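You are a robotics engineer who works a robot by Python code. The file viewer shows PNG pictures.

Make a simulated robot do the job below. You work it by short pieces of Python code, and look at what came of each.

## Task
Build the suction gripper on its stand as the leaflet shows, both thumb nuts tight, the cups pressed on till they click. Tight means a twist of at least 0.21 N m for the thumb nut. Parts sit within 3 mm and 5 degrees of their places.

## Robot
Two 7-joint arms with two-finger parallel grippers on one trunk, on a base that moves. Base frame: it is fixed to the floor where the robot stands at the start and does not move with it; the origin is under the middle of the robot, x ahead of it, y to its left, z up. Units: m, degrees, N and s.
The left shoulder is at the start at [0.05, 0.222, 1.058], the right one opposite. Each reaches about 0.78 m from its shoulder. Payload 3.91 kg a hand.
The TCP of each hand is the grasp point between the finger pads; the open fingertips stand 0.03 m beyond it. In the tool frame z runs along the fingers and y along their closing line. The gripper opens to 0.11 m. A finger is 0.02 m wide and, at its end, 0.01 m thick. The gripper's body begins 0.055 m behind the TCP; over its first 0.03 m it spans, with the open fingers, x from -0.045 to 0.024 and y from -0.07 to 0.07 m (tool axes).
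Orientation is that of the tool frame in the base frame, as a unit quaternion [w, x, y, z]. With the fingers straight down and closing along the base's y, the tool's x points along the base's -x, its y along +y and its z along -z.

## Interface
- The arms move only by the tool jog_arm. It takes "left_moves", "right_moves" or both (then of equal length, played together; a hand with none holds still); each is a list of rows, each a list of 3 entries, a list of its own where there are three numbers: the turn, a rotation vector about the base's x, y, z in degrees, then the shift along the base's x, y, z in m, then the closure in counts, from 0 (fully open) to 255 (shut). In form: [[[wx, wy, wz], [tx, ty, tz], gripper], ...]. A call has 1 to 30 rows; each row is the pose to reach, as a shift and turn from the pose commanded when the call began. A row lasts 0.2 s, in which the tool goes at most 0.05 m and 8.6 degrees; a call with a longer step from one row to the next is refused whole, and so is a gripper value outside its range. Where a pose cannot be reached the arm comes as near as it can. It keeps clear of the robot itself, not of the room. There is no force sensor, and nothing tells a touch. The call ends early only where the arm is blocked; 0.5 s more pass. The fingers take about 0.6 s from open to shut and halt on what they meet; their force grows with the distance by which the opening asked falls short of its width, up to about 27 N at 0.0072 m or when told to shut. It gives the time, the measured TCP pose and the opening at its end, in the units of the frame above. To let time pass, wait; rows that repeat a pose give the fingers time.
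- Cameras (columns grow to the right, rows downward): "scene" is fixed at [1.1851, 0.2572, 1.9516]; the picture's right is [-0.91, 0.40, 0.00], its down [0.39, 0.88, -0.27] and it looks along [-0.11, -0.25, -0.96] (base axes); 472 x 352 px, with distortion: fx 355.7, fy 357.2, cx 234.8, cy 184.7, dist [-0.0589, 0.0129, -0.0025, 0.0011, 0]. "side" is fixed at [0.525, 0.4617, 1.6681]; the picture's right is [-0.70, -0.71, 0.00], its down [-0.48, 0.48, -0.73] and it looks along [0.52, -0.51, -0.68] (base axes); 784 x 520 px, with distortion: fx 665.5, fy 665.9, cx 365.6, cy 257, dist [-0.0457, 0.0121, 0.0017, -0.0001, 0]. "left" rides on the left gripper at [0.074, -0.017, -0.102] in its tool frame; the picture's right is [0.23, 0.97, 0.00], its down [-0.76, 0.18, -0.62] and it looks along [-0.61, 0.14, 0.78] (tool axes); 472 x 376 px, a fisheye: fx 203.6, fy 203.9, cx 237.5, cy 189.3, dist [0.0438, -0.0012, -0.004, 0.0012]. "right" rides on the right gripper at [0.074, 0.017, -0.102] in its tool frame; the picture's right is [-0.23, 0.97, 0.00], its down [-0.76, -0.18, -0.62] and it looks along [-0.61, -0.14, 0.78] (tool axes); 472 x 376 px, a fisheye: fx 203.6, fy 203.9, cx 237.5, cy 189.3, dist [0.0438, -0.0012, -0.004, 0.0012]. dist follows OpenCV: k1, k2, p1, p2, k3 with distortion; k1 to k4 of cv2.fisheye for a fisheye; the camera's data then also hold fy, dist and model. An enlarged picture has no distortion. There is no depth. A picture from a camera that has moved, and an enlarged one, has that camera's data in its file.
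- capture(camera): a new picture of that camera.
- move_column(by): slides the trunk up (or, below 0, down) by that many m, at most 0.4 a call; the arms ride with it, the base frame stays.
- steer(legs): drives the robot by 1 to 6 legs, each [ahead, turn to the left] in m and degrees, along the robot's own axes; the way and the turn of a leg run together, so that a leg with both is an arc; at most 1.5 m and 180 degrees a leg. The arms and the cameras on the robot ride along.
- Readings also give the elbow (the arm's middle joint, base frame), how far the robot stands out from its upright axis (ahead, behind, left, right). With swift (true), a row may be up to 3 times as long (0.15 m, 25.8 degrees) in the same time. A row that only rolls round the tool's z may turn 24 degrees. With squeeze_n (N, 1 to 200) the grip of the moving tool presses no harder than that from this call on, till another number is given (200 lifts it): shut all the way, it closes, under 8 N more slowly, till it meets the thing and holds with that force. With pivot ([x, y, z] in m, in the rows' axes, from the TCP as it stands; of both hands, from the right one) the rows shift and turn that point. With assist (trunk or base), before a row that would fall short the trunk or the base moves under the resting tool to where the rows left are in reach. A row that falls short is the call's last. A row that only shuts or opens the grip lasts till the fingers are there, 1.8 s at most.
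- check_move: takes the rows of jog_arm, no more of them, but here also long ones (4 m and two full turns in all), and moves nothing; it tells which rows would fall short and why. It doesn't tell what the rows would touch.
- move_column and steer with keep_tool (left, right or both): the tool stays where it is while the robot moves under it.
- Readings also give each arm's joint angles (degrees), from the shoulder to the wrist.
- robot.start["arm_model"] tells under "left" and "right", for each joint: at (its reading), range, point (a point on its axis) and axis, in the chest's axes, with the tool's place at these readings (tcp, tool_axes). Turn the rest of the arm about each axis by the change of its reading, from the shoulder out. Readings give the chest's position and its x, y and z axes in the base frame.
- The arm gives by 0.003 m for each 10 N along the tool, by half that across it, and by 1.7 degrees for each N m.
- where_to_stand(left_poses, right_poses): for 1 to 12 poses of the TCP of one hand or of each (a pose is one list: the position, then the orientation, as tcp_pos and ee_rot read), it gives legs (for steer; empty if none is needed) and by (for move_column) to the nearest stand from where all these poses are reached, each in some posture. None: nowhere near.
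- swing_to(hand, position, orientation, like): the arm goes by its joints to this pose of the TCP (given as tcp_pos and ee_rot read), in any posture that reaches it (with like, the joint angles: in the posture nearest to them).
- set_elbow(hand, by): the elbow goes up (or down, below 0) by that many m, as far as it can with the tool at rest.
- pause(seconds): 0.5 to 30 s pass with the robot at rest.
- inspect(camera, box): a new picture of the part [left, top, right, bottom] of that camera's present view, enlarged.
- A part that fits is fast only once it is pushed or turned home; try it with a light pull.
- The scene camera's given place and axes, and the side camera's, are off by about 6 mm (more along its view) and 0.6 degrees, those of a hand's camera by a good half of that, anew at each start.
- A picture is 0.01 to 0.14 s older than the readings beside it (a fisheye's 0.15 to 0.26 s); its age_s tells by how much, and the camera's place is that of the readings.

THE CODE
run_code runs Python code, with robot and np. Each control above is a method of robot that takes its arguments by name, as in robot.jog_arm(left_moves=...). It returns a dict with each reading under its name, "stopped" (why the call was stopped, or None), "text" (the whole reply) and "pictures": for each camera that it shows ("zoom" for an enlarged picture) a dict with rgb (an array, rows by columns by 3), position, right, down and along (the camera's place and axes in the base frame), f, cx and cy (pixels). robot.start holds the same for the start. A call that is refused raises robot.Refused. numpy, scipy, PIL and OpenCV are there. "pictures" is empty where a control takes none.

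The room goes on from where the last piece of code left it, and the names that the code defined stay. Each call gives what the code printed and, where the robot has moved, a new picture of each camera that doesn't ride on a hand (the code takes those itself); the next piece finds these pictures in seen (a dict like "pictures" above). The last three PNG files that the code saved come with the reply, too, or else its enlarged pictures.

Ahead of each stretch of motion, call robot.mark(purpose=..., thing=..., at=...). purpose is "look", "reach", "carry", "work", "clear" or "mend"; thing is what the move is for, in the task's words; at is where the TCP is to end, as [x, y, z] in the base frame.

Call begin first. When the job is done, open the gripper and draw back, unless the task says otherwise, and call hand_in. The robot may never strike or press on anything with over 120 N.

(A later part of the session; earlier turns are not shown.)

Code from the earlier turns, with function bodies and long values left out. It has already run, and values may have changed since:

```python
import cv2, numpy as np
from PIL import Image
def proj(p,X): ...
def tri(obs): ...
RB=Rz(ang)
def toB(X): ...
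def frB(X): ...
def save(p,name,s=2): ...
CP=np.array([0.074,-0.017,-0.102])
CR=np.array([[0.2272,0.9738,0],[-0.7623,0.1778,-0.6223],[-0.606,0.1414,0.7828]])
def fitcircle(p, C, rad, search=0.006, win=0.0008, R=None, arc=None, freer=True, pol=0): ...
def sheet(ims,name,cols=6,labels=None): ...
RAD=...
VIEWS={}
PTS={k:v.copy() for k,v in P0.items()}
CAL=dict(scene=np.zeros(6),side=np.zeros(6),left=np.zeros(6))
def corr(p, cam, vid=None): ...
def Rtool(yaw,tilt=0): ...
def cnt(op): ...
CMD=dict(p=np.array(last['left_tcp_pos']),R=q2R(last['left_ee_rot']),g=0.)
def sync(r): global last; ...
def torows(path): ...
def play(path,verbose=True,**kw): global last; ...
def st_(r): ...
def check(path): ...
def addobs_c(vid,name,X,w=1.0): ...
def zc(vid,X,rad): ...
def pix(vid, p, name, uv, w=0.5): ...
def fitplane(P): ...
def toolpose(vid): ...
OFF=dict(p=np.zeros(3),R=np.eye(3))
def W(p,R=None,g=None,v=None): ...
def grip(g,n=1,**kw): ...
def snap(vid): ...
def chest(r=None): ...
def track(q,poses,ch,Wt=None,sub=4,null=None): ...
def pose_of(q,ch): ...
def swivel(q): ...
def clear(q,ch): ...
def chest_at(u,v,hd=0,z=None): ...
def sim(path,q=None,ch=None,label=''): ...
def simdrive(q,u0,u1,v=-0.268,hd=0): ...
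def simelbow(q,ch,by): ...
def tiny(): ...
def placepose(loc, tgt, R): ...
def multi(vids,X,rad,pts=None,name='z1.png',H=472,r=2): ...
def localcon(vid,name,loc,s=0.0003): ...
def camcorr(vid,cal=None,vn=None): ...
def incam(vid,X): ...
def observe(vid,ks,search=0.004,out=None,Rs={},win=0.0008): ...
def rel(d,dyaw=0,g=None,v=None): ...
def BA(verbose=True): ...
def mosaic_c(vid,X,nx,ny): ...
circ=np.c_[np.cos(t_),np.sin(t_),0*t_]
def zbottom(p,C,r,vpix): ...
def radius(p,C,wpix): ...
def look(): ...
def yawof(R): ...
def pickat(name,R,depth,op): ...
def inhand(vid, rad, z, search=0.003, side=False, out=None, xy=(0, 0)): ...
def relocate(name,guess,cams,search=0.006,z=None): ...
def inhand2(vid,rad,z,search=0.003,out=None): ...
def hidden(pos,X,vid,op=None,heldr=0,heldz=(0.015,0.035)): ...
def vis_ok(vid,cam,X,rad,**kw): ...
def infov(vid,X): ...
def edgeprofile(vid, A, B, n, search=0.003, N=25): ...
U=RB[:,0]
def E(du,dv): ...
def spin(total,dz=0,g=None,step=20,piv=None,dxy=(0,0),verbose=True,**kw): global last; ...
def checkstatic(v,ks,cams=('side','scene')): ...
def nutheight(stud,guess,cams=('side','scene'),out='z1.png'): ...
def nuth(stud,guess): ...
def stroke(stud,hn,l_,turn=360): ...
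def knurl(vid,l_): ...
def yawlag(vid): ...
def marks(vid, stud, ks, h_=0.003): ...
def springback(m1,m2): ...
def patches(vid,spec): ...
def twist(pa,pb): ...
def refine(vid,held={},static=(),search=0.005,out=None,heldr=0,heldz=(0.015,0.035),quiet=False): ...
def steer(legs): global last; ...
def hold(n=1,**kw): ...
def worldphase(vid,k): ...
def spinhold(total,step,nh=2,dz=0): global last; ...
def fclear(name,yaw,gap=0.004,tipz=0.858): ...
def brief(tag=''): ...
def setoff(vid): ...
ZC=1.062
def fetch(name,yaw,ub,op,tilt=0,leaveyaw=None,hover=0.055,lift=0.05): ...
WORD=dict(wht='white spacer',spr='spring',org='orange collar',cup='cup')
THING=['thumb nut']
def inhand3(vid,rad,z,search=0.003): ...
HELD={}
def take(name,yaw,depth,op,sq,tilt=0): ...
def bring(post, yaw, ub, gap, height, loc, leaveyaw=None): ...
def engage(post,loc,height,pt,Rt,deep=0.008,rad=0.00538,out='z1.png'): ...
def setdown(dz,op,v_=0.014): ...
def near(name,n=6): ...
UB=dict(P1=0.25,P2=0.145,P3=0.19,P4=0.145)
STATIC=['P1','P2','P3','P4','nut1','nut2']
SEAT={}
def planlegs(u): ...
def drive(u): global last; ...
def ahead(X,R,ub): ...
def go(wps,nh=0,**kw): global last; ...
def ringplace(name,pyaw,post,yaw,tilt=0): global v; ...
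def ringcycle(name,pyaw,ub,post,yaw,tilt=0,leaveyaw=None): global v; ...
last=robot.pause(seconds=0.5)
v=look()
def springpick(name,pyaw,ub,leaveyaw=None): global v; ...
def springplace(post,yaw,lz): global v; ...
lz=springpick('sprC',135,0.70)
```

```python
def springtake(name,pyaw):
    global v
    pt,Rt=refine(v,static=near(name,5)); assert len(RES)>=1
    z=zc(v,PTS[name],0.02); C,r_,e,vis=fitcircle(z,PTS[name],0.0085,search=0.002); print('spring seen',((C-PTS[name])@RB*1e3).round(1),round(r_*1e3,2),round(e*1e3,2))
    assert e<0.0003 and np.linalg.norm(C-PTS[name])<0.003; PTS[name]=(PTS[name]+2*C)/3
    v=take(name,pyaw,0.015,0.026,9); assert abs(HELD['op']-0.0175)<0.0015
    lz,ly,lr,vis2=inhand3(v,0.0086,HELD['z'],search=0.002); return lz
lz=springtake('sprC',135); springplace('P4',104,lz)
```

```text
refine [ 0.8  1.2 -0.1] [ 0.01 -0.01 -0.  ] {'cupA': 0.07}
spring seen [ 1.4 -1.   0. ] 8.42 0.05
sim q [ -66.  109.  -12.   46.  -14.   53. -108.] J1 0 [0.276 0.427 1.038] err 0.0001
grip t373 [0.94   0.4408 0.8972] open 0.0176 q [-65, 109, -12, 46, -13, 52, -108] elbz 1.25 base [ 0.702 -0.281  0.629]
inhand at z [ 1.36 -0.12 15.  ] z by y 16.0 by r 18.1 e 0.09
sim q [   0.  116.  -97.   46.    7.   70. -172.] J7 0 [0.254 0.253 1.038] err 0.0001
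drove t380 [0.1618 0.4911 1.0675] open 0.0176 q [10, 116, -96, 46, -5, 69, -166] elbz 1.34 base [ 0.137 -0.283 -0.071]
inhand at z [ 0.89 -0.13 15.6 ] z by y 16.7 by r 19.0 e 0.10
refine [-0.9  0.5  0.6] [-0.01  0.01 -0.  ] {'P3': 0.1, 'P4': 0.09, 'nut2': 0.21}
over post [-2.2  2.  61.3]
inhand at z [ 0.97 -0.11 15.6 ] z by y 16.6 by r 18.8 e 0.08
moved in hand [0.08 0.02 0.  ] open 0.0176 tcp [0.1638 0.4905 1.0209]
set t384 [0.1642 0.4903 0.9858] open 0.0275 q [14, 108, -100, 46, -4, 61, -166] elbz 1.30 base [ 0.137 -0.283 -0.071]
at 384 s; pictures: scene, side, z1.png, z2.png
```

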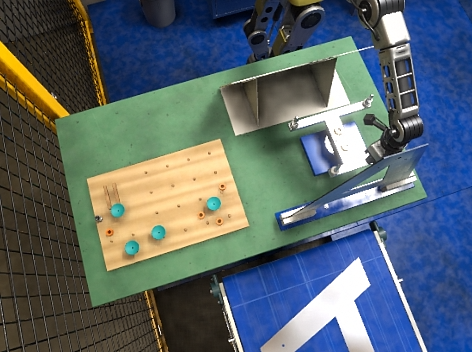

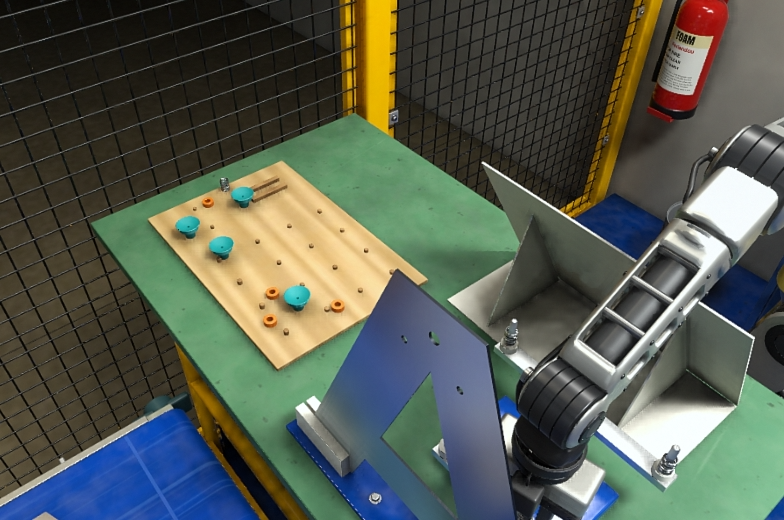

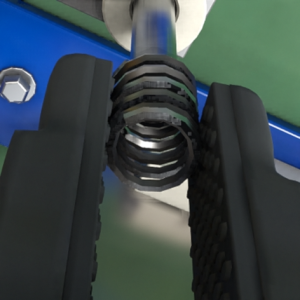

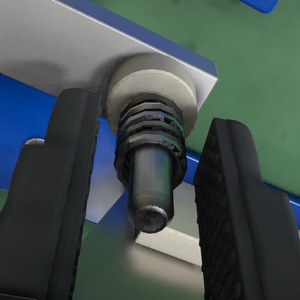

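```python
def fetch(name,yaw,ub,op,tilt=0,leaveyaw=None,hover=0.055,lift=0.05,short=0.0,zc_=None):
    R=Rtool(yaw,tilt); X=PTS[name]-short*U; X[2]=zc_ or ZC-0.01; OFF.update(p=np.zeros(3),R=np.eye(3))
    Xa,Ra=ahead(X,R if leaveyaw is None else Rtool(leaveyaw,tilt),ub)
    up=CMD['p']+[0,0,lift]; up[2]=min(up[2],Xa[2])
    robot.mark(purpose='clear',thing=THING[0],at=Xa.round(3).tolist())
    go([(up,None,CMD['g'],0.025),(Xa,Ra,cnt(op),0.035)])
    THING[0]=WORD[name[:3]]; robot.mark(purpose='reach',thing=THING[0],at=(PTS[name]+[0,0,0.02]).round(3).tolist())
    drive(ub)
    go([(PTS[name]+[0,0,0.025]-R[:,2]*(hover-0.025),R,cnt(op),0.03)],nh=1); brief('hover')
    return look()
v=fetch('sprB',90,0.70,0.027,lift=0.075,short=0.03)
pc=corr(VIEWS[v]['pic'],'left',v); save(pc,'z3.png',1.2)
lz=springtake('sprB',90); springplace('P3',104,lz)
```

```text
drove t390 [0.9709 0.3956 1.0533] open 0.0275 q [-25, 126, -41, 64, -16, 60, -143] elbz 1.37 base [ 0.684 -0.285 -0.271]
sim q [ -63.  118.   -8.   48.  -19.   57. -140.] J1 3 [0.295 0.499 1.091] err 0.0001
hover t393 [1.0198 0.3943 0.9361] open 0.0275 q [-61, 118, -11, 49, -16, 55, -140] elbz 1.27 base [ 0.683 -0.285 -0.371]
refine [ 1.4  0.5 -0.2] [ 0.01 -0.02  0.01] {'orgA': 0.1, 'cupA': 0.41}
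spring seen [ 1.6 -2.1  0. ] 8.66 0.11
sim q [ -66.  114.   -1.   51.  -27.   52. -136.] J1 0 [0.288 0.492 1.091] err 0.0129
Traceback (most recent call last):
  File "code90", line 7, in springtake
    v=take(name,pyaw,0.015,0.026,9); assert abs(HELD['op']-0.0175)<0.0015
  File "code78", line 11, in take
    go([W(pg,R,cnt(op),0.012)],acc=1.5); grip(255,verbose=False,squeeze_n=sq)
    ~~^^^^^^^^^^^^^^^^^^^^^^^^^^^^^^^^^
  File "code84", line 5, in go
    r=_go(wps,nh=0,**kw)
  File "code77", line 8, in go
    assert ok,'path refused by own check'
           ^^
AssertionError: path refused by own check
at 393 s; pictures: scene, side, z3.png
```

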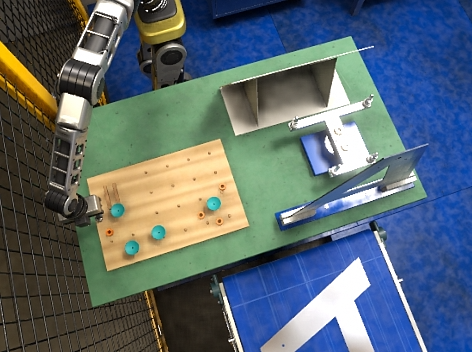

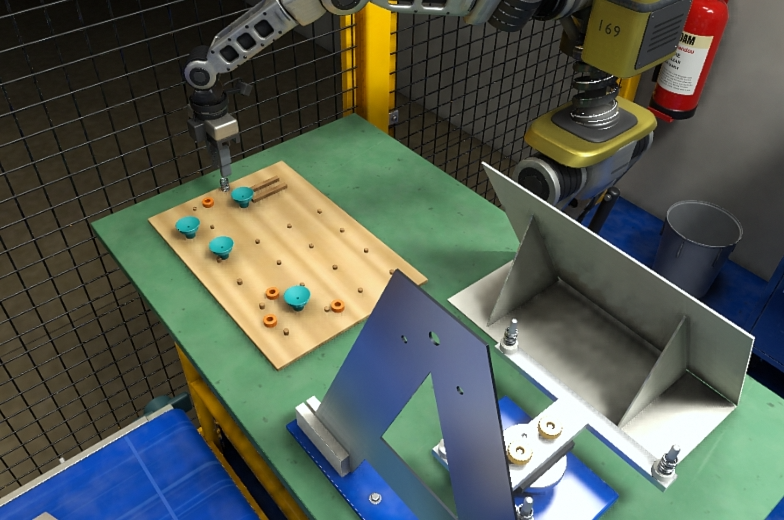

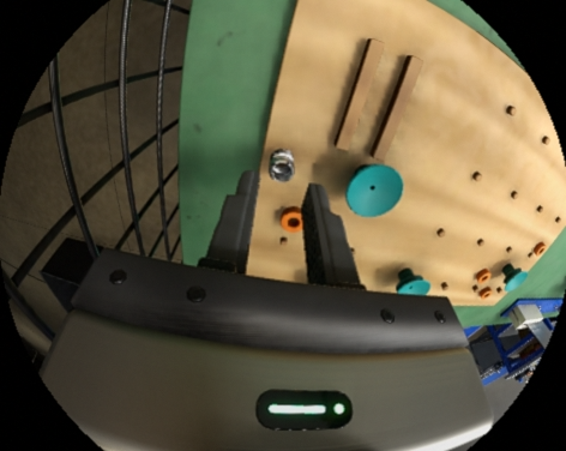

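```python
v=take('sprB',90,0.0155,0.026,9,tilt=8); assert abs(HELD['op']-0.0175)<0.0015
lz,ly,lr,vis2=inhand3(v,0.0086,HELD['z'],search=0.002)
springplace('P3',102,lz)
```

```text
sim q [ -66.  121.  -11.   56.  -21.   41. -134.] J1 0 [0.299 0.498 1.091] err 0.0001
grip t395 [1.0218 0.391  0.8961] open 0.0171 q [-67, 122, -13, 56, -16, 40, -136] elbz 1.27 base [ 0.683 -0.285 -0.371]
inhand at z [ 1.18  0.21 14.5 ] z by y 13.1 by r 17.6 e 0.12
sim q [ -18.  124.  -81.   60.    9.   55. -167.] J1 0 [0.29  0.322 1.091] err 0.0001
drove t402 [0.2671 0.4867 1.0639] open 0.0171 q [-3, 122, -78, 59, -11, 55, -156] elbz 1.37 base [ 0.185 -0.29   0.929]
inhand at z [ 0.21  0.29 15.1 ] z by y 13.2 by r 25.1 e 0.12
refine [ 0.5 -0.5  0.6] [-0.01 -0.01  0.03] {'P3': 0.14, 'P4': 0.06, 'nut1': 0.04, 'nut2': 0.26}
over post [-17.9  -0.7  59.7]
inhand at z [ 0.97 -0.54 15.1 ] z by y 19.2 by r 22.2 e 0.09
moved in hand [ 0.76 -0.83  0.  ] open 0.0169 tcp [0.2838 0.4877 1.019 ]
set t407 [0.2836 0.486  0.9835] open 0.0269 q [-7, 112, -72, 58, -14, 48, -153] elbz 1.32 base [ 0.184 -0.29   0.929]
at 407 s; pictures: scene, side, z1.png, z2.png
```

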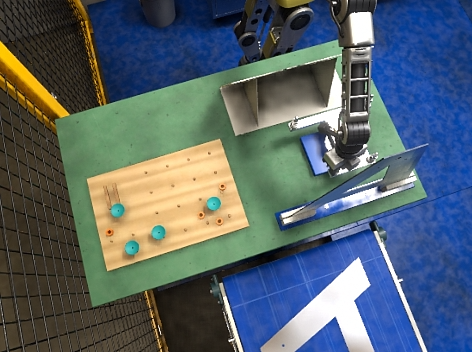

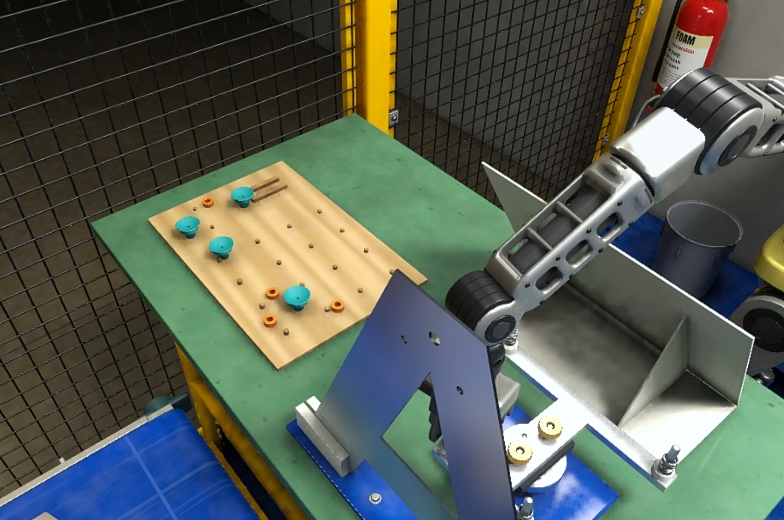

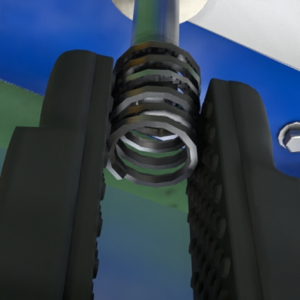

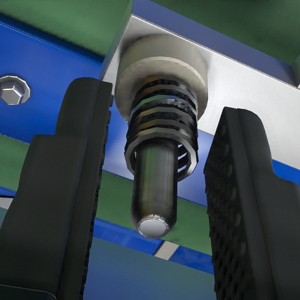

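```python
def column(by):
    global last
    r=robot.move_column(by=by); last=r; assert not r['stopped']; p,R=sync(r); CMD.update(p=p,R=R); OFF.update(p=np.zeros(3),R=np.eye(3)); brief('column')
ZT=last['chest position'][2]; print(ZT,last['trunk travel left (down, up)'])
def fetch(name,yaw,ub,op,tilt=0,leaveyaw=None,hover=0.055,lift=0.05,short=0.0,zc_=None,dcol=0):
    R=Rtool(yaw,tilt); X=PTS[name]-short*U; X[2]=zc_ or ZC-0.01; OFF.update(p=np.zeros(3),R=np.eye(3))
    Xa,Ra=ahead(X,R if leaveyaw is None else Rtool(leaveyaw,tilt),ub)
    up=CMD['p']+[0,0,lift]; up[2]=min(up[2],Xa[2])
    robot.mark(purpose='clear',thing=THING[0],at=Xa.round(3).tolist())
    go([(up,None,CMD['g'],0.025),(Xa,Ra,cnt(op),0.035)])
    THING[0]=WORD[name[:3]]; robot.mark(purpose='reach',thing=THING[0],at=(PTS[name]+[0,0,0.02]).round(3).tolist())
    drive(ub)
    if dcol: column(-dcol)
    go([(PTS[name]+[0,0,0.025]-R[:,2]*(hover-0.025),R,cnt(op),0.03)],nh=1); brief('hover')
    return look()
def bring(post,yaw,ub,gap,height,loc):
    R=Rtool(yaw,HELD['tilt']); X=PTS[post]+[0,0,gap+height]-R@loc; OFF.update(p=np.zeros(3),R=np.eye(3))
    robot.mark(purpose='carry',thing=THING[0],at=(X-[0,0,gap+0.02]).round(3).tolist())
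    low=1.226-last['chest position'][2]
    if low>0.03: column(round(low,3))
    Xa,Ra=ahead(X,R,ub)
    go(([] if low>0.03 else [rel([0,0,0.04],0,255,0.018)])+[(Xa,Ra,255,0.032)]); assert abs(last['left_opening']-HELD['op'])<0.0015,'lost'
    drive(ub); assert abs(last['left_opening']-HELD['op'])<0.0015,'lost'
    globals()['last']=robot.pause(seconds=0.5)
    return look()
v=fetch('orgA',95,0.70,0.031,tilt=8,lift=0.06,short=0.02,dcol=0.10)
refine(v,static=near('orgA'),out='z2.png')
ims=[]
for k in('P1','P2','P4'):
    z=zc('side',PTS[k]-[0,0,0.03],0.035); im=z['rgb'].copy()
    for zz,r_ in((0.970,0.0086),(0.945,0.0124)):
        for u in proj(z,np.r_[PTS[k][:2],zz]+r_*circ[::3]): cv2.circle(im,(int(u[0]*16),int(u[1]*16)),16,(255,0,0),-1,cv2.LINE_AA,4)
    c=proj(z,PTS[k]-[0,0,0.03]).astype(int); im=np.pad(im,((200,200),(200,200),(0,0))); ims.append(im[c[1]+20:c[1]+380,c[0]+70:c[0]+330])
sheet(ims,'z1.png',3)
```

```text
1.2239 [-0.467, 0.015]
drove t412 [0.9752 0.4457 1.0538] open 0.0309 q [-32, 125, -40, 56, -17, 57, -140] elbz 1.35 base [ 0.695 -0.284  0.329]
column t414 [0.9772 0.4468 0.9554] open 0.0309 q [-32, 125, -40, 56, -16, 57, -140] elbz 1.25 base [ 0.695 -0.284  0.329]
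hover t416 [1.0017 0.441  0.9194] open 0.0309 q [-43, 123, -31, 52, -17, 55, -138] elbz 1.22 base [ 0.695 -0.284  0.329]
refine [ 0.9  0.8 -0.8] [-0.03 -0.1  -0.02] {'cupA': 0.08, 'orgB': 0.21}
at 416 s; pictures: scene, side, z2.png, z1.png
```

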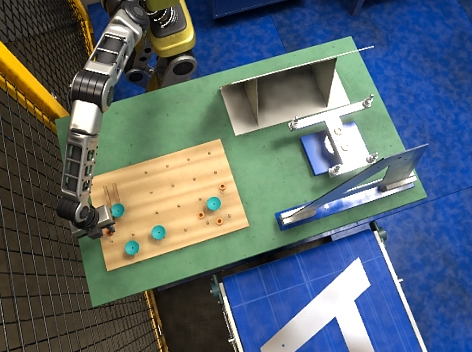

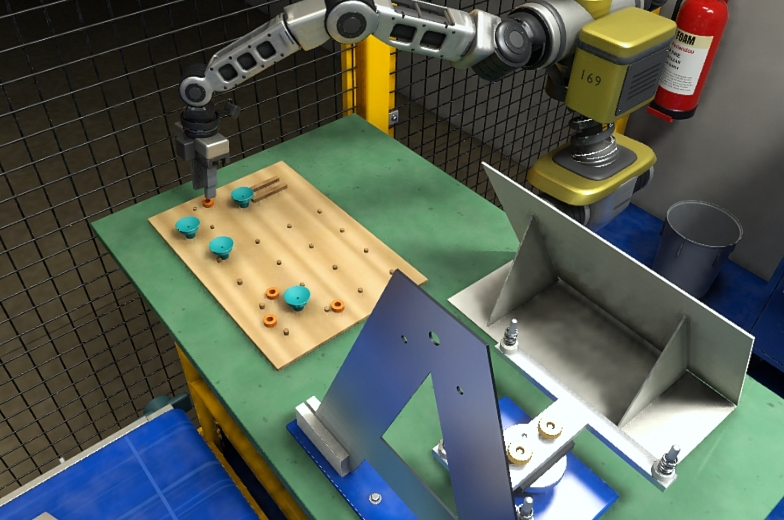

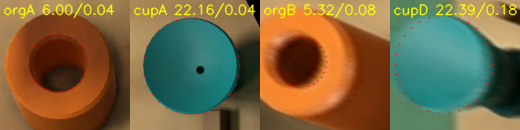

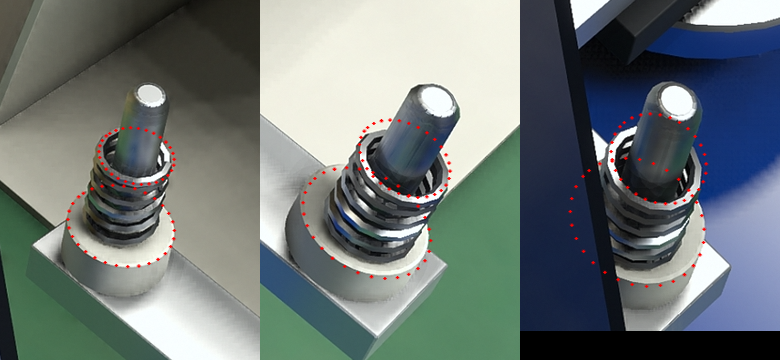

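```python
SEAT['org']=0.0118+0.0245
def pickrefine(name):
    global v
    refine(v,static=near(name))
    if name not in RES:
        RAD[name]=0.006; refine(v,static=near(name)); RAD.pop(name)
    assert name in RES and RES[name]<0.6
def inhandring(v,z):
    # the outer top edge and the hole are concentric; use the outer edge as a check
    a=inhand3(v,0.0056,z); return a
def ringplace(name,pyaw,post,yaw,tilt=0):
    global v
    D=0.022; height=0.0098; depth=height-0.0018-0.01*np.sin(np.radians(tilt))
    v=take(name,pyaw,depth,D+0.008,9,tilt); assert abs(HELD['op']-D)<0.003
    lz=inhand3(v,0.0056,HELD['z'])[0]
    v=bring(post,yaw,UB[post],0.042,height,lz)
    lz,ly,lr,_=inhand3(v,0.0056,HELD['z']); assert abs(ly[2]-lz[2])<0.003 and abs(lz[0])<0.004
    lz=(2*lz+ly)/3
    pt,Rt=refine(v,static=STATIC,heldr=D/2,heldz=(lz[2],lz[2]+height),search=0.004); assert len(RES)>=1 and max(RES.values())<0.8
    print('over post',((pt+Rt@lz-PTS[post])@RB*1e3).round(1))
    l2=engage(post,lz,height,pt,Rt,deep=0.007,rad=0.0056); assert np.linalg.norm(l2[0]-lz)<0.0012
    setdown(0.058-SEAT['org']-0.007-0.0004,D+0.009,0.008)
    v=look(); multi([v],PTS[post]-[0,0,0.02],0.03,name='z2.png',H=300)
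pickrefine('orgA'); ringplace('orgA',95,'P3',102,tilt=8)
```

```text
refine [ 0.9  0.8 -0.9] [-0.03 -0.1  -0.02] {'cupA': 0.08, 'orgB': 0.21}
refine [ 1.   0.5 -1. ] [-0.04 -0.07 -0.06] {'orgA': 0.11, 'cupA': 0.34, 'orgB': 0.16}
grip t418 [1.0003 0.4404 0.89  ] open 0.0208 q [-47, 121, -27, 52, -17, 52, -138] elbz 1.21 base [ 0.695 -0.284  0.329]
inhand at z [-0.45  0.07 23.39] z by y 23.0 by r 16.1 e 0.05
column t420 [1.0015 0.4429 0.9894] open 0.0207 q [-48, 121, -28, 52, -15, 52, -138] elbz 1.31 base [ 0.696 -0.281  0.329]
drove t426 [0.2829 0.4836 1.0663] open 0.0207 q [-2, 123, -78, 61, -11, 55, -156] elbz 1.37 base [ 0.191 -0.283  0.629]
inhand at z [-0.4   0.06 23.39] z by y 23.1 by r 15.4 e 0.02
refine [-0.1  0.7  0.9] [0.01 0.01 0.02] {'P3': 0.12, 'P4': 0.09, 'nut1': 0.04, 'nut2': 0.23}
over post [-1.8 -1.3 52.3]
inhand at z [-0.4   0.07 23.28] z by y 22.9 by r 16.0 e 0.02
moved in hand [-0.06  0.02 -0.  ] open 0.0207 tcp [0.2846 0.4858 1.0167]
set t430 [0.2839 0.485  1.0029] open 0.0307 q [-3, 115, -77, 60, -13, 48, -154] elbz 1.34 base [ 0.191 -0.283  0.629]
at 430 s; pictures: scene, side, z1.png, z2.png
```

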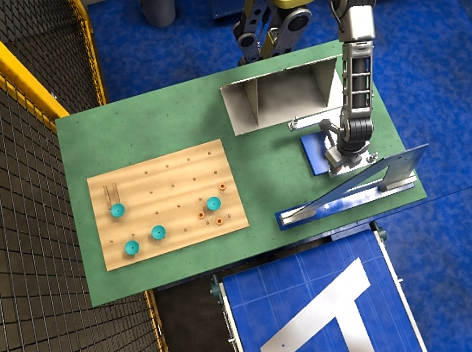

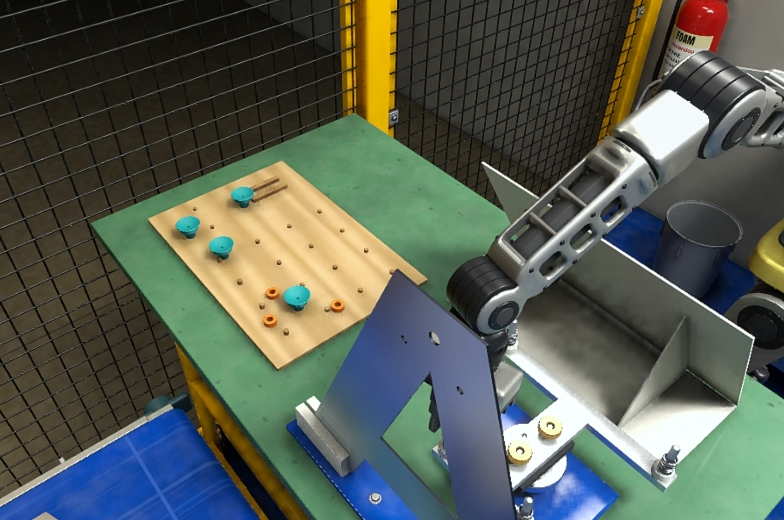

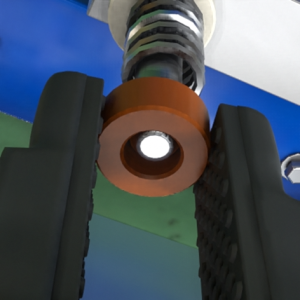

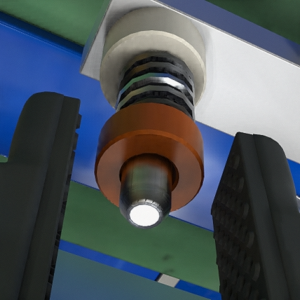

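```python
def fetch(name,yaw,ub,op,tilt=0,leaveyaw=None,hover=0.055,lift=0.05,short=0.0,zc_=None,dcol=0):
    R=Rtool(yaw,tilt); X=PTS[name]-short*U; X[2]=zc_ or ZC-0.01; OFF.update(p=np.zeros(3),R=np.eye(3))
    xb=toB(X); xb[1]=min(xb[1],0.482); X=frB(xb)
    Xa,Ra=ahead(X,R if leaveyaw is None else Rtool(leaveyaw,tilt),ub)
    up=CMD['p']+[0,0,lift]; up[2]=min(up[2],Xa[2])
    robot.mark(purpose='clear',thing=THING[0],at=Xa.round(3).tolist())
    go([(up,None,CMD['g'],0.025),(Xa,Ra,cnt(op),0.035)])
    THING[0]=WORD[name[:3]]; robot.mark(purpose='reach',thing=THING[0],at=(PTS[name]+[0,0,0.02]).round(3).tolist())
    drive(ub)
    if dcol: column(-dcol)
    go([(PTS[name]+[0,0,0.025]-R[:,2]*(hover-0.025),R,cnt(op),0.03)],nh=1); brief('hover')
    return look()
for k in('orgB','orgC','orgD'): print(k,[(y,int(fclear(k,y)*1e3)) for y in range(70,250,12)])
v=fetch('orgC',103,0.60,0.0305,tilt=13,lift=0.045)
pickrefine('orgC'); ringplace('orgC',103,'P4',106,tilt=13)
```

```text
orgB [(70, 4), (82, 0), (94, 0), (106, 0), (118, 0), (130, 0), (142, 1), (154, 5), (166, 4), (178, 0), (190, 0), (202, 1), (214, 0), (226, 0), (238, 3)]
orgC [(70, 5), (82, 3), (94, 4), (106, 5), (118, 4), (130, 4), (142, 5), (154, 1), (166, 1), (178, 2), (190, 1), (202, 1), (214, 3), (226, 8), (238, 7)]
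orgD [(70, 9), (82, 6), (94, 3), (106, 1), (118, -1), (130, -4), (142, -4), (154, -4), (166, -4), (178, -4), (190, -2), (202, 0), (214, 2), (226, 5), (238, 8)]
drove t434 [0.671  0.4822 1.0529] open 0.0307 q [1, 125, -86, 69, -11, 43, -157] elbz 1.38 base [ 0.603 -0.287 -0.571]
hover t437 [0.6656 0.5076 0.9205] open 0.0307 q [4, 102, -89, 52, -12, 38, -158] elbz 1.27 base [ 0.603 -0.287 -0.571]
refine [ 0.8 -1.3 -0.6] [-0.03 -0.02 -0.02] {'orgC': 0.14, 'cupD': 0.16, 'orgB': 0.05}
grip t439 [0.6612 0.5135 0.8909] open 0.0209 q [5, 96, -91, 45, -10, 38, -159] elbz 1.24 base [ 0.603 -0.287 -0.571]
inhand at z [ 1.48  0.18 24.25] z by y 23.1 by r 16.1 e 0.02
drove t445 [0.1611 0.4861 1.0624] open 0.0209 q [8, 126, -94, 69, -11, 45, -160] elbz 1.38 base [ 0.14  -0.284 -0.471]
inhand at z [ 1.48  0.18 24.25] z by y 23.0 by r 16.3 e 0.03
refine [-0.7 -0.9 -0.2] [-0.03  0.04 -0.02] {'P3': 0.29, 'P4': 0.25, 'nut2': 0.26}
over post [-4.4  0.7 48.3]
inhand at z [ 2.16  0.04 23.85] z by y 23.7 by r 28.4 e 0.03
moved in hand [ 0.44 -0.08  0.  ] open 0.0209 tcp [0.1658 0.4853 1.0175]
set t449 [0.1664 0.484  1.0024] open 0.0306 q [8, 120, -94, 69, -12, 38, -158] elbz 1.35 base [ 0.14  -0.284 -0.471]
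at 449 s; pictures: scene, side, z1.png, z2.png
```

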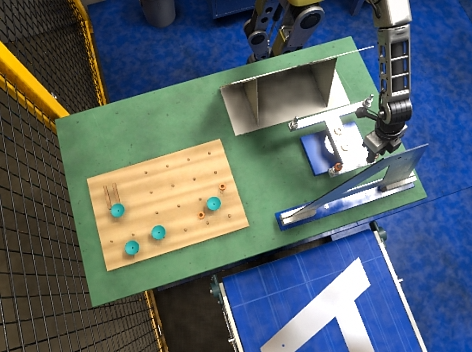

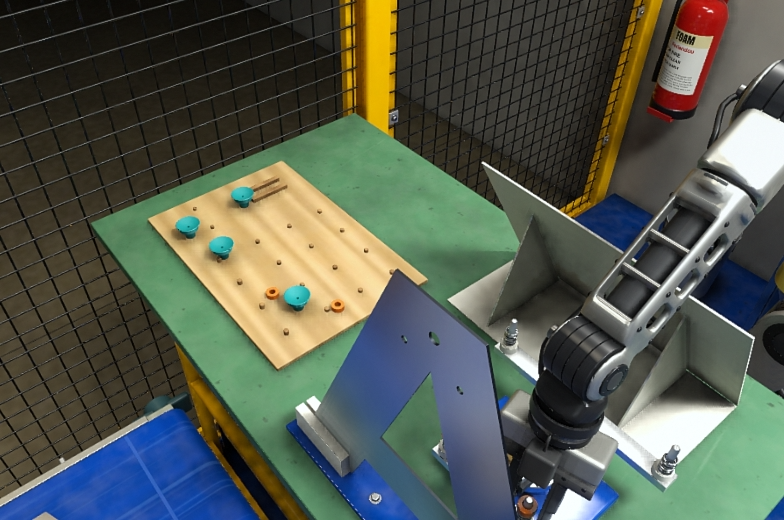

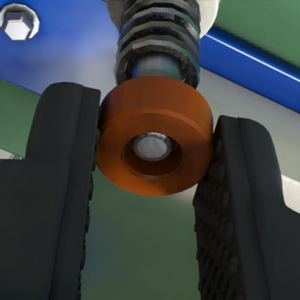

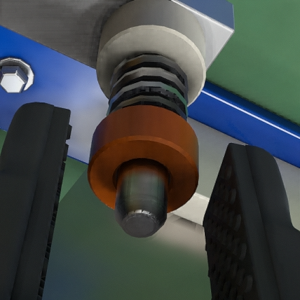

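```python
v=fetch('orgB',158,0.62,0.0305,lift=0.045,leaveyaw=112)
pickrefine('orgB'); ringplace('orgB',158,'P2',140)
```

```text
drove t453 [0.6971 0.4818 1.0535] open 0.0306 q [0, 117, -79, 52, -10, 65, -148] elbz 1.34 base [ 0.612 -0.279  0.429]
hover t456 [0.7119 0.4799 0.923 ] open 0.0306 q [-13, 101, -67, 46, -10, 54, -102] elbz 1.27 base [ 0.614 -0.282  0.729]
refine [ 1.6 -0.5 -0.3] [ 0.   -0.03  0.01] {'orgD': 0.05}
refine [ 1.9 -0.6 -0.2] [-0.01 -0.02 -0.01] {'orgB': 0.06, 'orgD': 0.05}
grip t458 [0.7117 0.4804 0.8876] open 0.0216 q [-14, 94, -62, 42, -16, 54, -100] elbz 1.23 base [ 0.614 -0.282  0.729]
inhand at z [-0.12  0.05 22.  ] z by y 21.8 by r 15.9 e 0.05
sim q [  -2.  144. -109.  106.   19.   41. -160.] J2 3 [0.028 0.21  0.815] err 0.0001
drove t464 [0.0898 0.3148 1.0653] open 0.0212 q [7, 146, -107, 106, 3, 39, -147] elbz 1.46 base [ 0.124 -0.277 -1.171]
inhand at z [-0.21  0.   22.  ] z by y 22.1 by r 17.3 e 0.05
refine [ 0.7  0.5 -0.1] [-0.04 -0.   -0.06] {'P2': 0.21, 'P4': 0.21, 'nut1': 0.24, 'nut2': 0.23}
over post [-9.8  8.1 51.2]
sim q [   9.  141. -107.  109.    4.   31. -146.] J2 1 [0.025 0.181 0.224] err 0.0001
inhand at z [-0.24  0.05 22.05] z by y 21.8 by r 16.9 e 0.05
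moved in hand [-0.    0.04 -0.  ] open 0.0212 tcp [0.0988 0.3078 1.0161]
set t469 [0.0998 0.307  1.0037] open 0.0308 q [10, 138, -107, 108, 3, 29, -145] elbz 1.43 base [ 0.124 -0.277 -1.171]
at 469 s; pictures: scene, side, z1.png, z2.png
```

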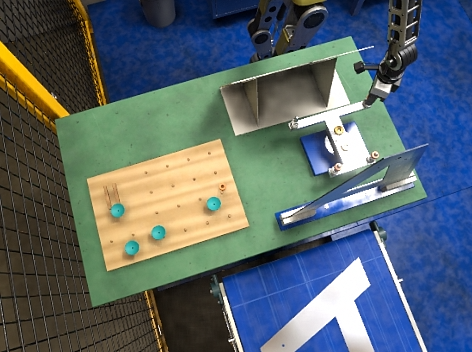

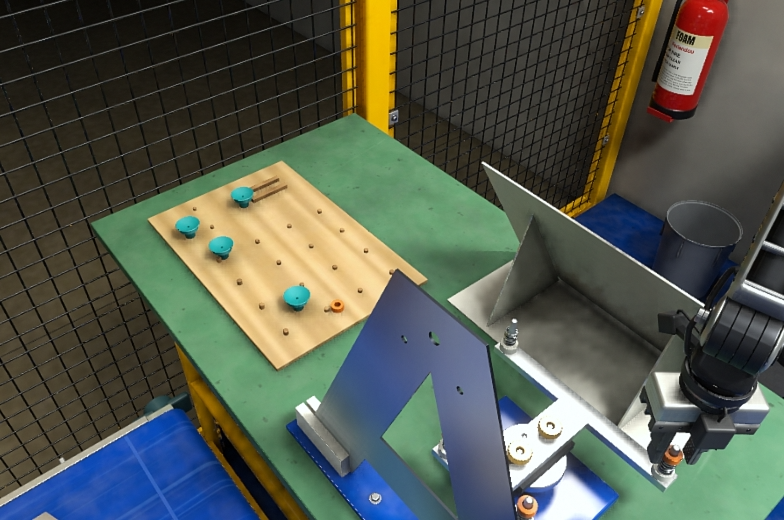

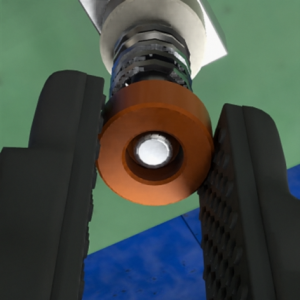

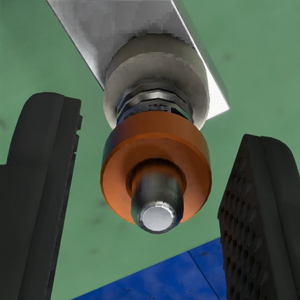

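```python
UB.update(P2=0.17,P4=0.165); VB=-0.287
v=fetch('orgD',232,0.47,0.0305,lift=0.045,leaveyaw=190)
pickrefine('orgD'); ringplace('orgD',232,'P1',222)
```

```text
sim q [-16. 131. -71.  76.   1.  53. -69.] J2 3 [0.025 0.074 0.388] err 0.0001
drove t474 [0.6238 0.4135 1.0514] open 0.0308 q [-30, 133, -73, 74, 22, 55, -81] elbz 1.39 base [ 0.475 -0.288  0.329]
hover t477 [0.622  0.41   0.9194] open 0.0308 q [-49, 119, -56, 70, 29, 43, -44] elbz 1.31 base [ 0.475 -0.288  0.329]
refine [ 1.7  1.4 -0.5] [ 0.02 -0.02  0.01] {'orgD': 0.08, 'cupD': 0.13}
grip t479 [0.6193 0.4103 0.8886] open 0.0214 q [-49, 114, -50, 67, 19, 39, -37] elbz 1.29 base [ 0.475 -0.288  0.329]
inhand at z [-0.74 -0.06 22.  ] z by y 22.6 by r 16.3 e 0.05
sim q [-13. 147. -72. 105.   4.  40. -37.] J2 0 [0.091 0.151 0.708] err 0.0001
drove t484 [0.359  0.3099 1.0644] open 0.0213 q [-11, 146, -72, 104, 2, 40, -35] elbz 1.46 base [ 0.203 -0.288 -0.371]
inhand at z [-0.84 -0.02 22.  ] z by y 22.3 by r 17.5 e 0.07
refine [ 0.7  1.7 -0.5] [ 0.01 -0.06  0.02] {'P1': 0.12, 'P3': 0.21, 'nut1': 0.11, 'nut2': 0.3}
over post [ 8.4  0.7 51.2]
sim q [-13. 140. -72. 105.   2.  33. -36.] J2 1 [0.023 0.165 0.432] err 0.0000
inhand at z [-0.84 -0.06 22.11] z by y 22.7 by r 16.7 e 0.03
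moved in hand [ 0.07 -0.05  0.  ] open 0.0213 tcp [0.3496 0.3085 1.0164]
set t489 [0.352  0.3076 1.0023] open 0.0311 q [-14, 137, -70, 105, 1, 30, -35] elbz 1.43 base [ 0.203 -0.288 -0.371]
at 489 s; pictures: scene, side, z1.png, z2.png
```

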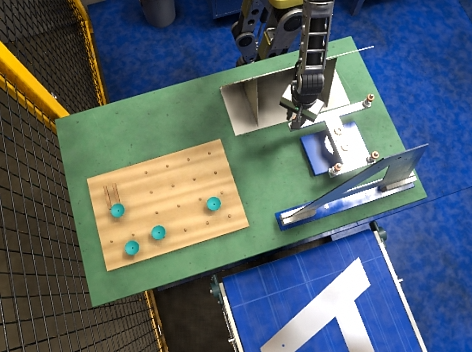

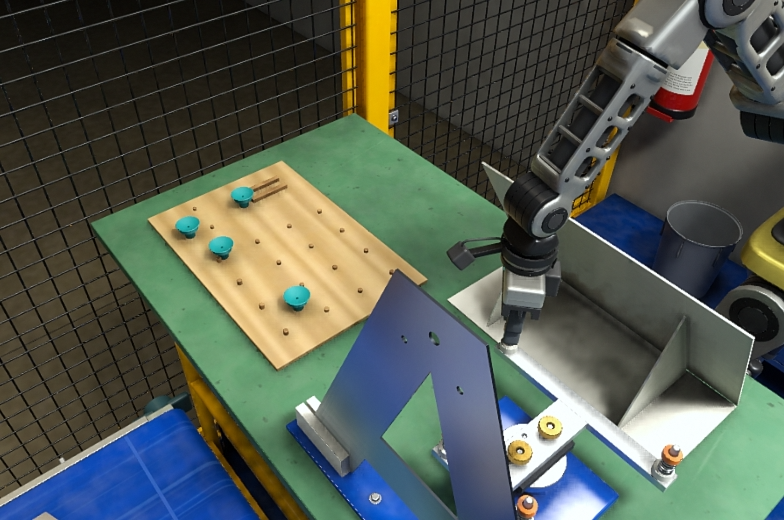

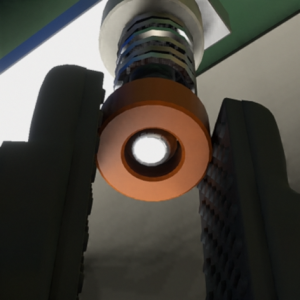

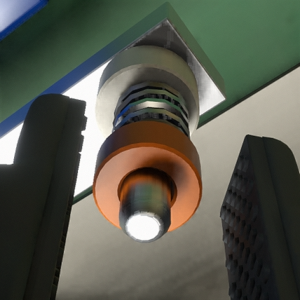

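```python
k='cupD'; obs=[]
for c in('side','scene'):
    z=zc(c,PTS[k]-[0,0,0.012],0.03); X=PTS[k]-[0,0,0.008]; C,r_,e,vis=fitcircle(z,X,0.002,search=0.005,win=0.0005); obs.append((z,proj(z,C)))
X,res=tri(obs); print('hole',toB(X),toB(PTS[k]),res*1e3)
z=zc('side',PTS[k]-[0,0,0.012],0.03); im=z['rgb'].copy()
for zz,r_ in((0.8857,0.022),(0.8563,0.009),(0.874,0.016)):
    for u in proj(z,np.r_[X[:2],zz]+r_*circ[::2]): cv2.circle(im,(int(u[0]*16),int(u[1]*16)),12,(255,0,0),-1,cv2.LINE_AA,4)
c=proj(z,PTS[k]-[0,0,0.012]).astype(int); a=cv2.resize(im[c[1]-110:c[1]+110,c[0]-110:c[0]+110],(520,520),interpolation=cv2.INTER_CUBIC)
z=zc('side',PTS['P2']-[0,0,0.025],0.03); im=z['rgb'].copy()
for zz,r_ in((0.9795,0.0104),):
    for u in proj(z,np.r_[PTS['P2'][:2],zz]+r_*circ[::2]): cv2.circle(im,(int(u[0]*16),int(u[1]*16)),12,(255,0,0),-1,cv2.LINE_AA,4)
c=proj(z,PTS['P2']-[0,0,0.025]).astype(int); im=np.pad(im,((200,200),(200,200),(0,0))); b=cv2.resize(im[c[1]+50:c[1]+350,c[0]+50:c[0]+350],(520,520),interpolation=cv2.INTER_CUBIC)
Image.fromarray(np.hstack([a,b])).save('z1.png')
```

```text
hole [0.6626 0.4623 0.8785] [0.6621 0.4617 0.8859] [0.0672 0.0672]
at 489 s; pictures: z1.png
```

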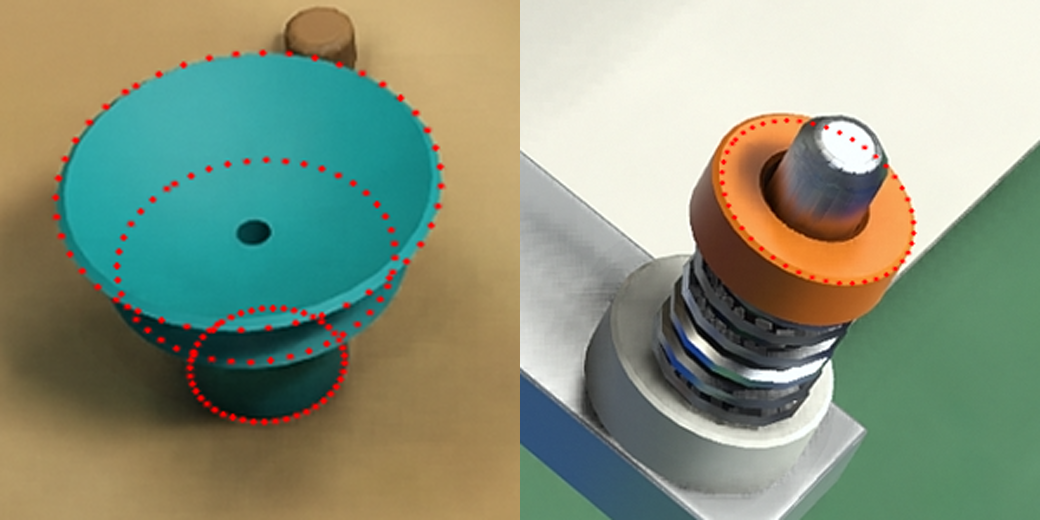

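```python
ZC=1.078; UB['P1']=0.175
HOLE=0.0074; CUPH=0.0222
def cupinhand(v,zr):
    p,R=toolpose(v); X=p+R@np.array([0,0,zr]); zz=zc(v,X,0.03); pos=zz['position']; a=(pos-p)@R
    C,r_,e,vis=fitcircle(zz,X,0.0218,search=0.003); d=(C-pos)@R; lr=a+d*(zr-a[2])/d[2]
    Xh=p+R@lr-[0,0,HOLE]; C2,r2,e2,vis2=fitcircle(zz,Xh,0.002,search=0.003,win=0.0005); d2=(C2-pos)@R
    zh=((Xh-p)@R)[2]; lh=a+d2*(zh-a[2])/d2[2]; zy=(a+d2*(0.00002-a[1])/d2[1])[2]
    print('rim',(lr*1e3).round(2),'r %.2f'%(r_*1e3),'hole',(lh*1e3).round(2),'r %.2f z by y %.1f'%(r2*1e3,zy*1e3),'hole-rim world',((R@(lh-lr))@RB*1e3).round(2)[:2])
    return lr,lh,vis
def cuppick(name,pyaw,tilt=0):
    global v
    refine(v,static=near(name)); assert name in RES and RES[name]<0.7
    v=take(name,pyaw,0.013,0.053,9,tilt); assert abs(HELD['op']-0.0435)<0.003
    return cupinhand(v,HELD['z'])
v=fetch('cupD',222,0.55,0.054,lift=0.045)
lr,lh,vis=cuppick('cupD',222)
v=bring('P1',222,UB['P1'],0.042,CUPH,lh)
lr,lh,vis=cupinhand(v,HELD['z'])
pt,Rt=refine(v,static=STATIC,heldr=0.022,heldz=(lr[2],lr[2]+0.004),search=0.004,out='z2.png')
print('over post',((pt+Rt@lh-PTS['P1'])@RB*1e3).round(1))
multi([v,'side'],pt+Rt@lh-[0,0,0.015],0.045,[pt+Rt@lh,pt+Rt@lh-[0,0,CUPH],PTS['P1']]);
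```

```text
drove t494 [0.661  0.4606 1.0692] open 0.0543 q [-11, 122, -76, 58, 0, 63, -40] elbz 1.37 base [ 0.55  -0.289  0.129]
hover t496 [0.6604 0.4627 0.9409] open 0.0543 q [-16, 106, -67, 53, -6, 52, -38] elbz 1.29 base [ 0.55  -0.289  0.129]
refine [ 0.1  1.6 -0.1] [ 0.02 -0.   -0.  ] {'cupD': 0.09}
grip t500 [0.6623 0.4592 0.9013] open 0.0432 q [-19, 100, -61, 50, -11, 50, -35] elbz 1.26 base [ 0.55  -0.289  0.129]
rim [-2.69  0.25 17.  ] r 22.24 hole [-2.9   0.26 24.4 ] r 1.99 z by y 22.6 hole-rim world [-0.14 -0.16]
sim q [ -9. 147. -68. 102.  -4.  44. -26.] J2 0 [0.122 0.159 0.796] err 0.0001
drove t505 [0.3509 0.3084 1.0782] open 0.0432 q [-8, 146, -67, 102, -5, 43, -25] elbz 1.46 base [ 0.172 -0.288 -0.071]
rim [-2.75  0.21 17.  ] r 22.32 hole [-2.9   0.26 24.4 ] r 1.98 z by y 22.6 hole-rim world [-0.08 -0.14]
refine [0.8 0.7 0. ] [ 0.01 -0.04  0.05] {'P1': 0.08, 'P3': 0.25, 'nut1': 0.15, 'nut2': 0.25}
over post [-0.  -0.7 62.9]
at 506 s; pictures: scene, side, z2.png, z1.png
```

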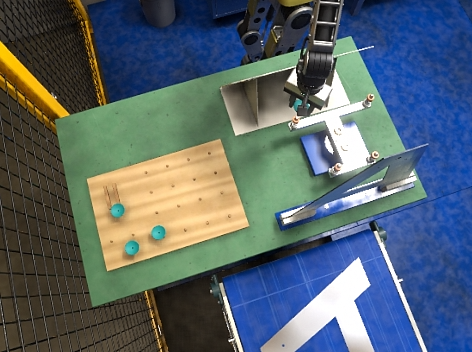

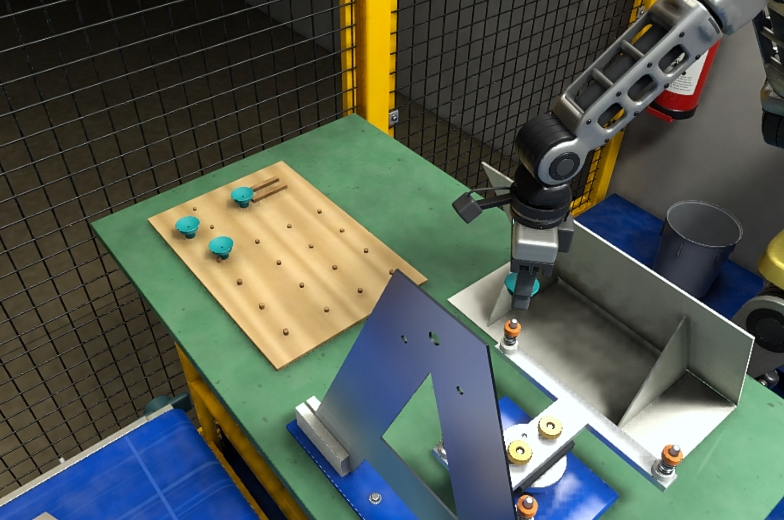

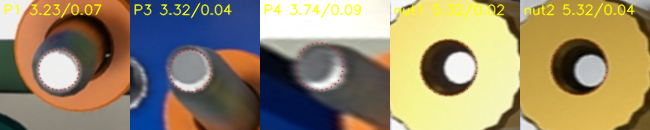

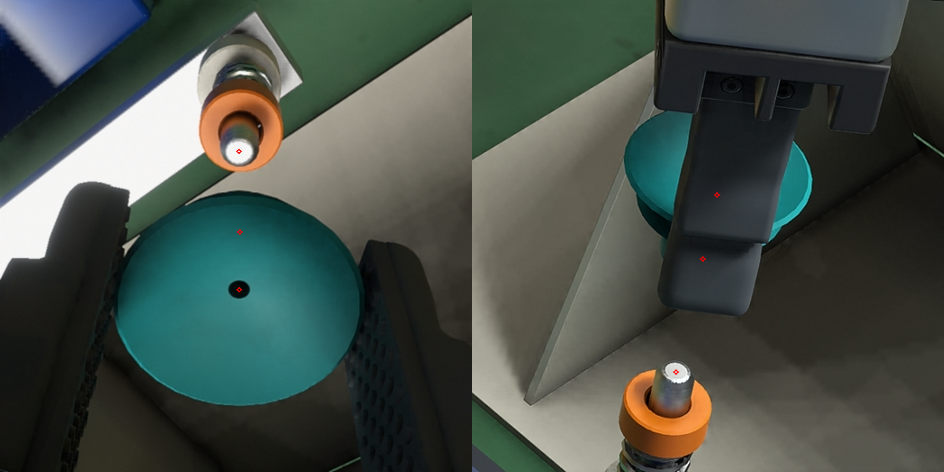

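```python
def cuploc(lh,dz):
    a=CP+CAL['left'][:3]@CR; return a+(lh-a)*(lh[2]+dz-a[2])/(lh[2]-a[2])
def cupengage(post,loc,pt,Rt,deep=0.004):
    global v
    e=pt+Rt@loc-PTS[post]; dz=e[2]-CUPH; Rw=Rtool(yawof(Rt),HELD['tilt']); dR=Rw@Rt.T
    sh=-np.array([e[0],e[1],0])+Rt@loc-Rw@loc; p0=CMD['p'].copy(); Rn=dR@CMD['R']; HELD['zoff']=CMD['p'][2]-pt[2]
    go([(p0+sh+[0,0,-(dz-0.008)],Rn,255,0.016),(p0+sh+[0,0,-(dz+deep)],Rn,255,0.006)],acc=1.5,nh=1)
    v=look(); return cupinhand(v,HELD['z'])
loc=cuploc(lh,-0.001); print(loc)
lr2,lh2,vis=cupengage('P1',loc,pt,Rt)
pt,Rt=refine(v,static=['P2','P3','P4','nut1','nut2'],heldr=0.022,heldz=(lr[2],lr[2]+0.004),search=0.004)
print('hole over post',((pt+Rt@cuploc(lh2,-0.001)-PTS['P1'])@RB*1e3).round(1),'give mm',round((last['left_tcp_pos'][2]-CMD['p'][2])*1e3,1))
multi([v,'side'],PTS['P1'],0.04);
```

```text
[-0.0023  0.0001  0.0234]
sim q [-11. 140. -66. 102.  -7.  37. -25.] J2 1 [0.023 0.165 0.426] err 0.0000
rim [-2.88  0.28 17.  ] r 22.45 hole [-3.01  0.26 24.4 ] r 2.00 z by y 22.6 hole-rim world [-0.12 -0.09]
refine [ 1.6  0.9 -0.5] [ 0.01 -0.04 -0.  ] {'nut1': 0.13, 'nut2': 0.08}
hole over post [ 0.  -0.6 18.9] give mm -0.7
at 508 s; pictures: scene, side, z1.png
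```

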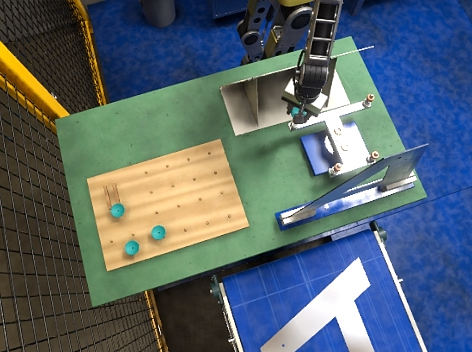

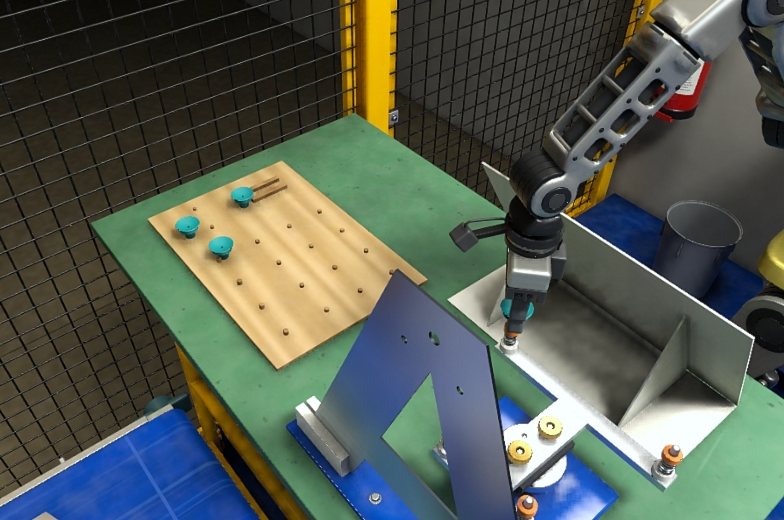

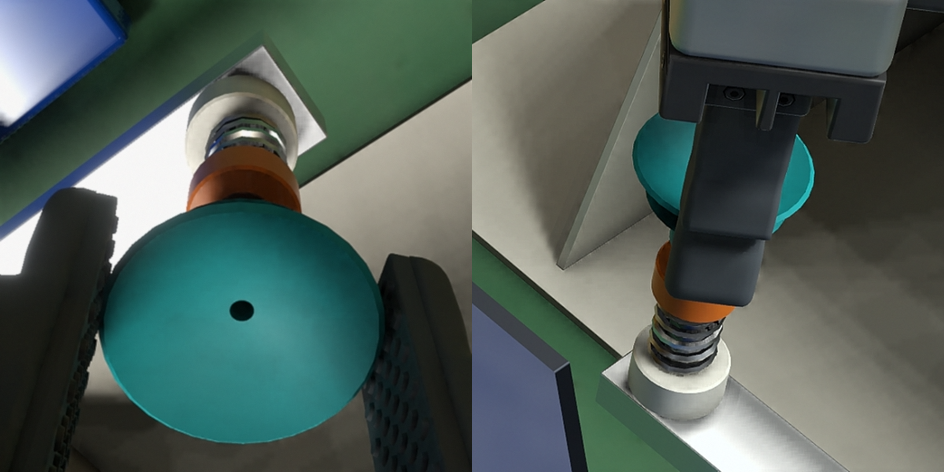

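```python
def cupstate(post,zr):
    global v
    v=look(); lr,lh,_=cupinhand(v,zr)
    pt,Rt=refine(v,static=[k for k in STATIC if k!=post],heldr=0.022,heldz=(lr[2],lr[2]+0.004),search=0.004)
    # the hole lies on the post's axis: its ray gives its height
    pos=camcorr(v)[0]; d=pt+Rt@lh-pos; t=((PTS[post]-pos)[:2]@d[:2])/(d[:2]@d[:2]); X=pos+t*d
    print('hole above post tip %.1f lat %.1f | in hand z %.1f | give %.1f open'%((X-PTS[post])[2]*1e3,np.linalg.norm((X-PTS[post])[:2])*1e3,((X-pt)@Rt)[2]*1e3,(last['left_tcp_pos'][2]-CMD['p'][2])*1e3),last['left_opening'])
    return (X-PTS[post])[2],(X-pt)@Rt
def rimheight(post,guess,cams=('side','scene')):
    out=[]
    for c in cams:
        X=PTS[post]+[0,0,guess]; z=zc(c,X,0.03); C,r_,e,vis=fitcircle(z,X,0.0218,search=0.004)
        d=C-z['position']; t=((PTS[post]-z['position'])[:2]@d[:2])/(d[:2]@d[:2]); Xn=z['position']+t*d
        out.append('%s %.1f (lat %.1f r %.1f e %.2f)'%(c,(Xn-PTS[post])[2]*1e3,np.linalg.norm((Xn-PTS[post])[:2])*1e3,r_*1e3,e*1e3))
    print('rim above tip',out)
robot.mark(purpose='work',thing='cup',at=(CMD['p']-[0,0,0.008]).round(3).tolist())
grip(255,verbose=False,squeeze_n=200)
go([rel([0,0.0004,-0.0135],0,255,0.003)],acc=1.0,nh=1)
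hh,lq=cupstate('P1',0.016); rimheight('P1',0.019,['side'])
multi([v,'side'],PTS['P1'],0.04);
```

```text
rim [-2.4   0.12 16.  ] r 22.59 hole [-2.68  0.11 23.4 ] r 1.99 z by y 22.7 hole-rim world [-0.22 -0.15]
refine [-0.7  0.3  0.1] [0.01 0.01 0.  ] {'nut1': 0.04, 'nut2': 0.06}
hole above post tip 10.3 lat 0.1 | in hand z 22.8 | give 6.3 open 0.0425
rim above tip ['side 19.2 (lat 0.9 r 21.6 e 0.10)']
at 511 s; pictures: scene, side, z1.png
```

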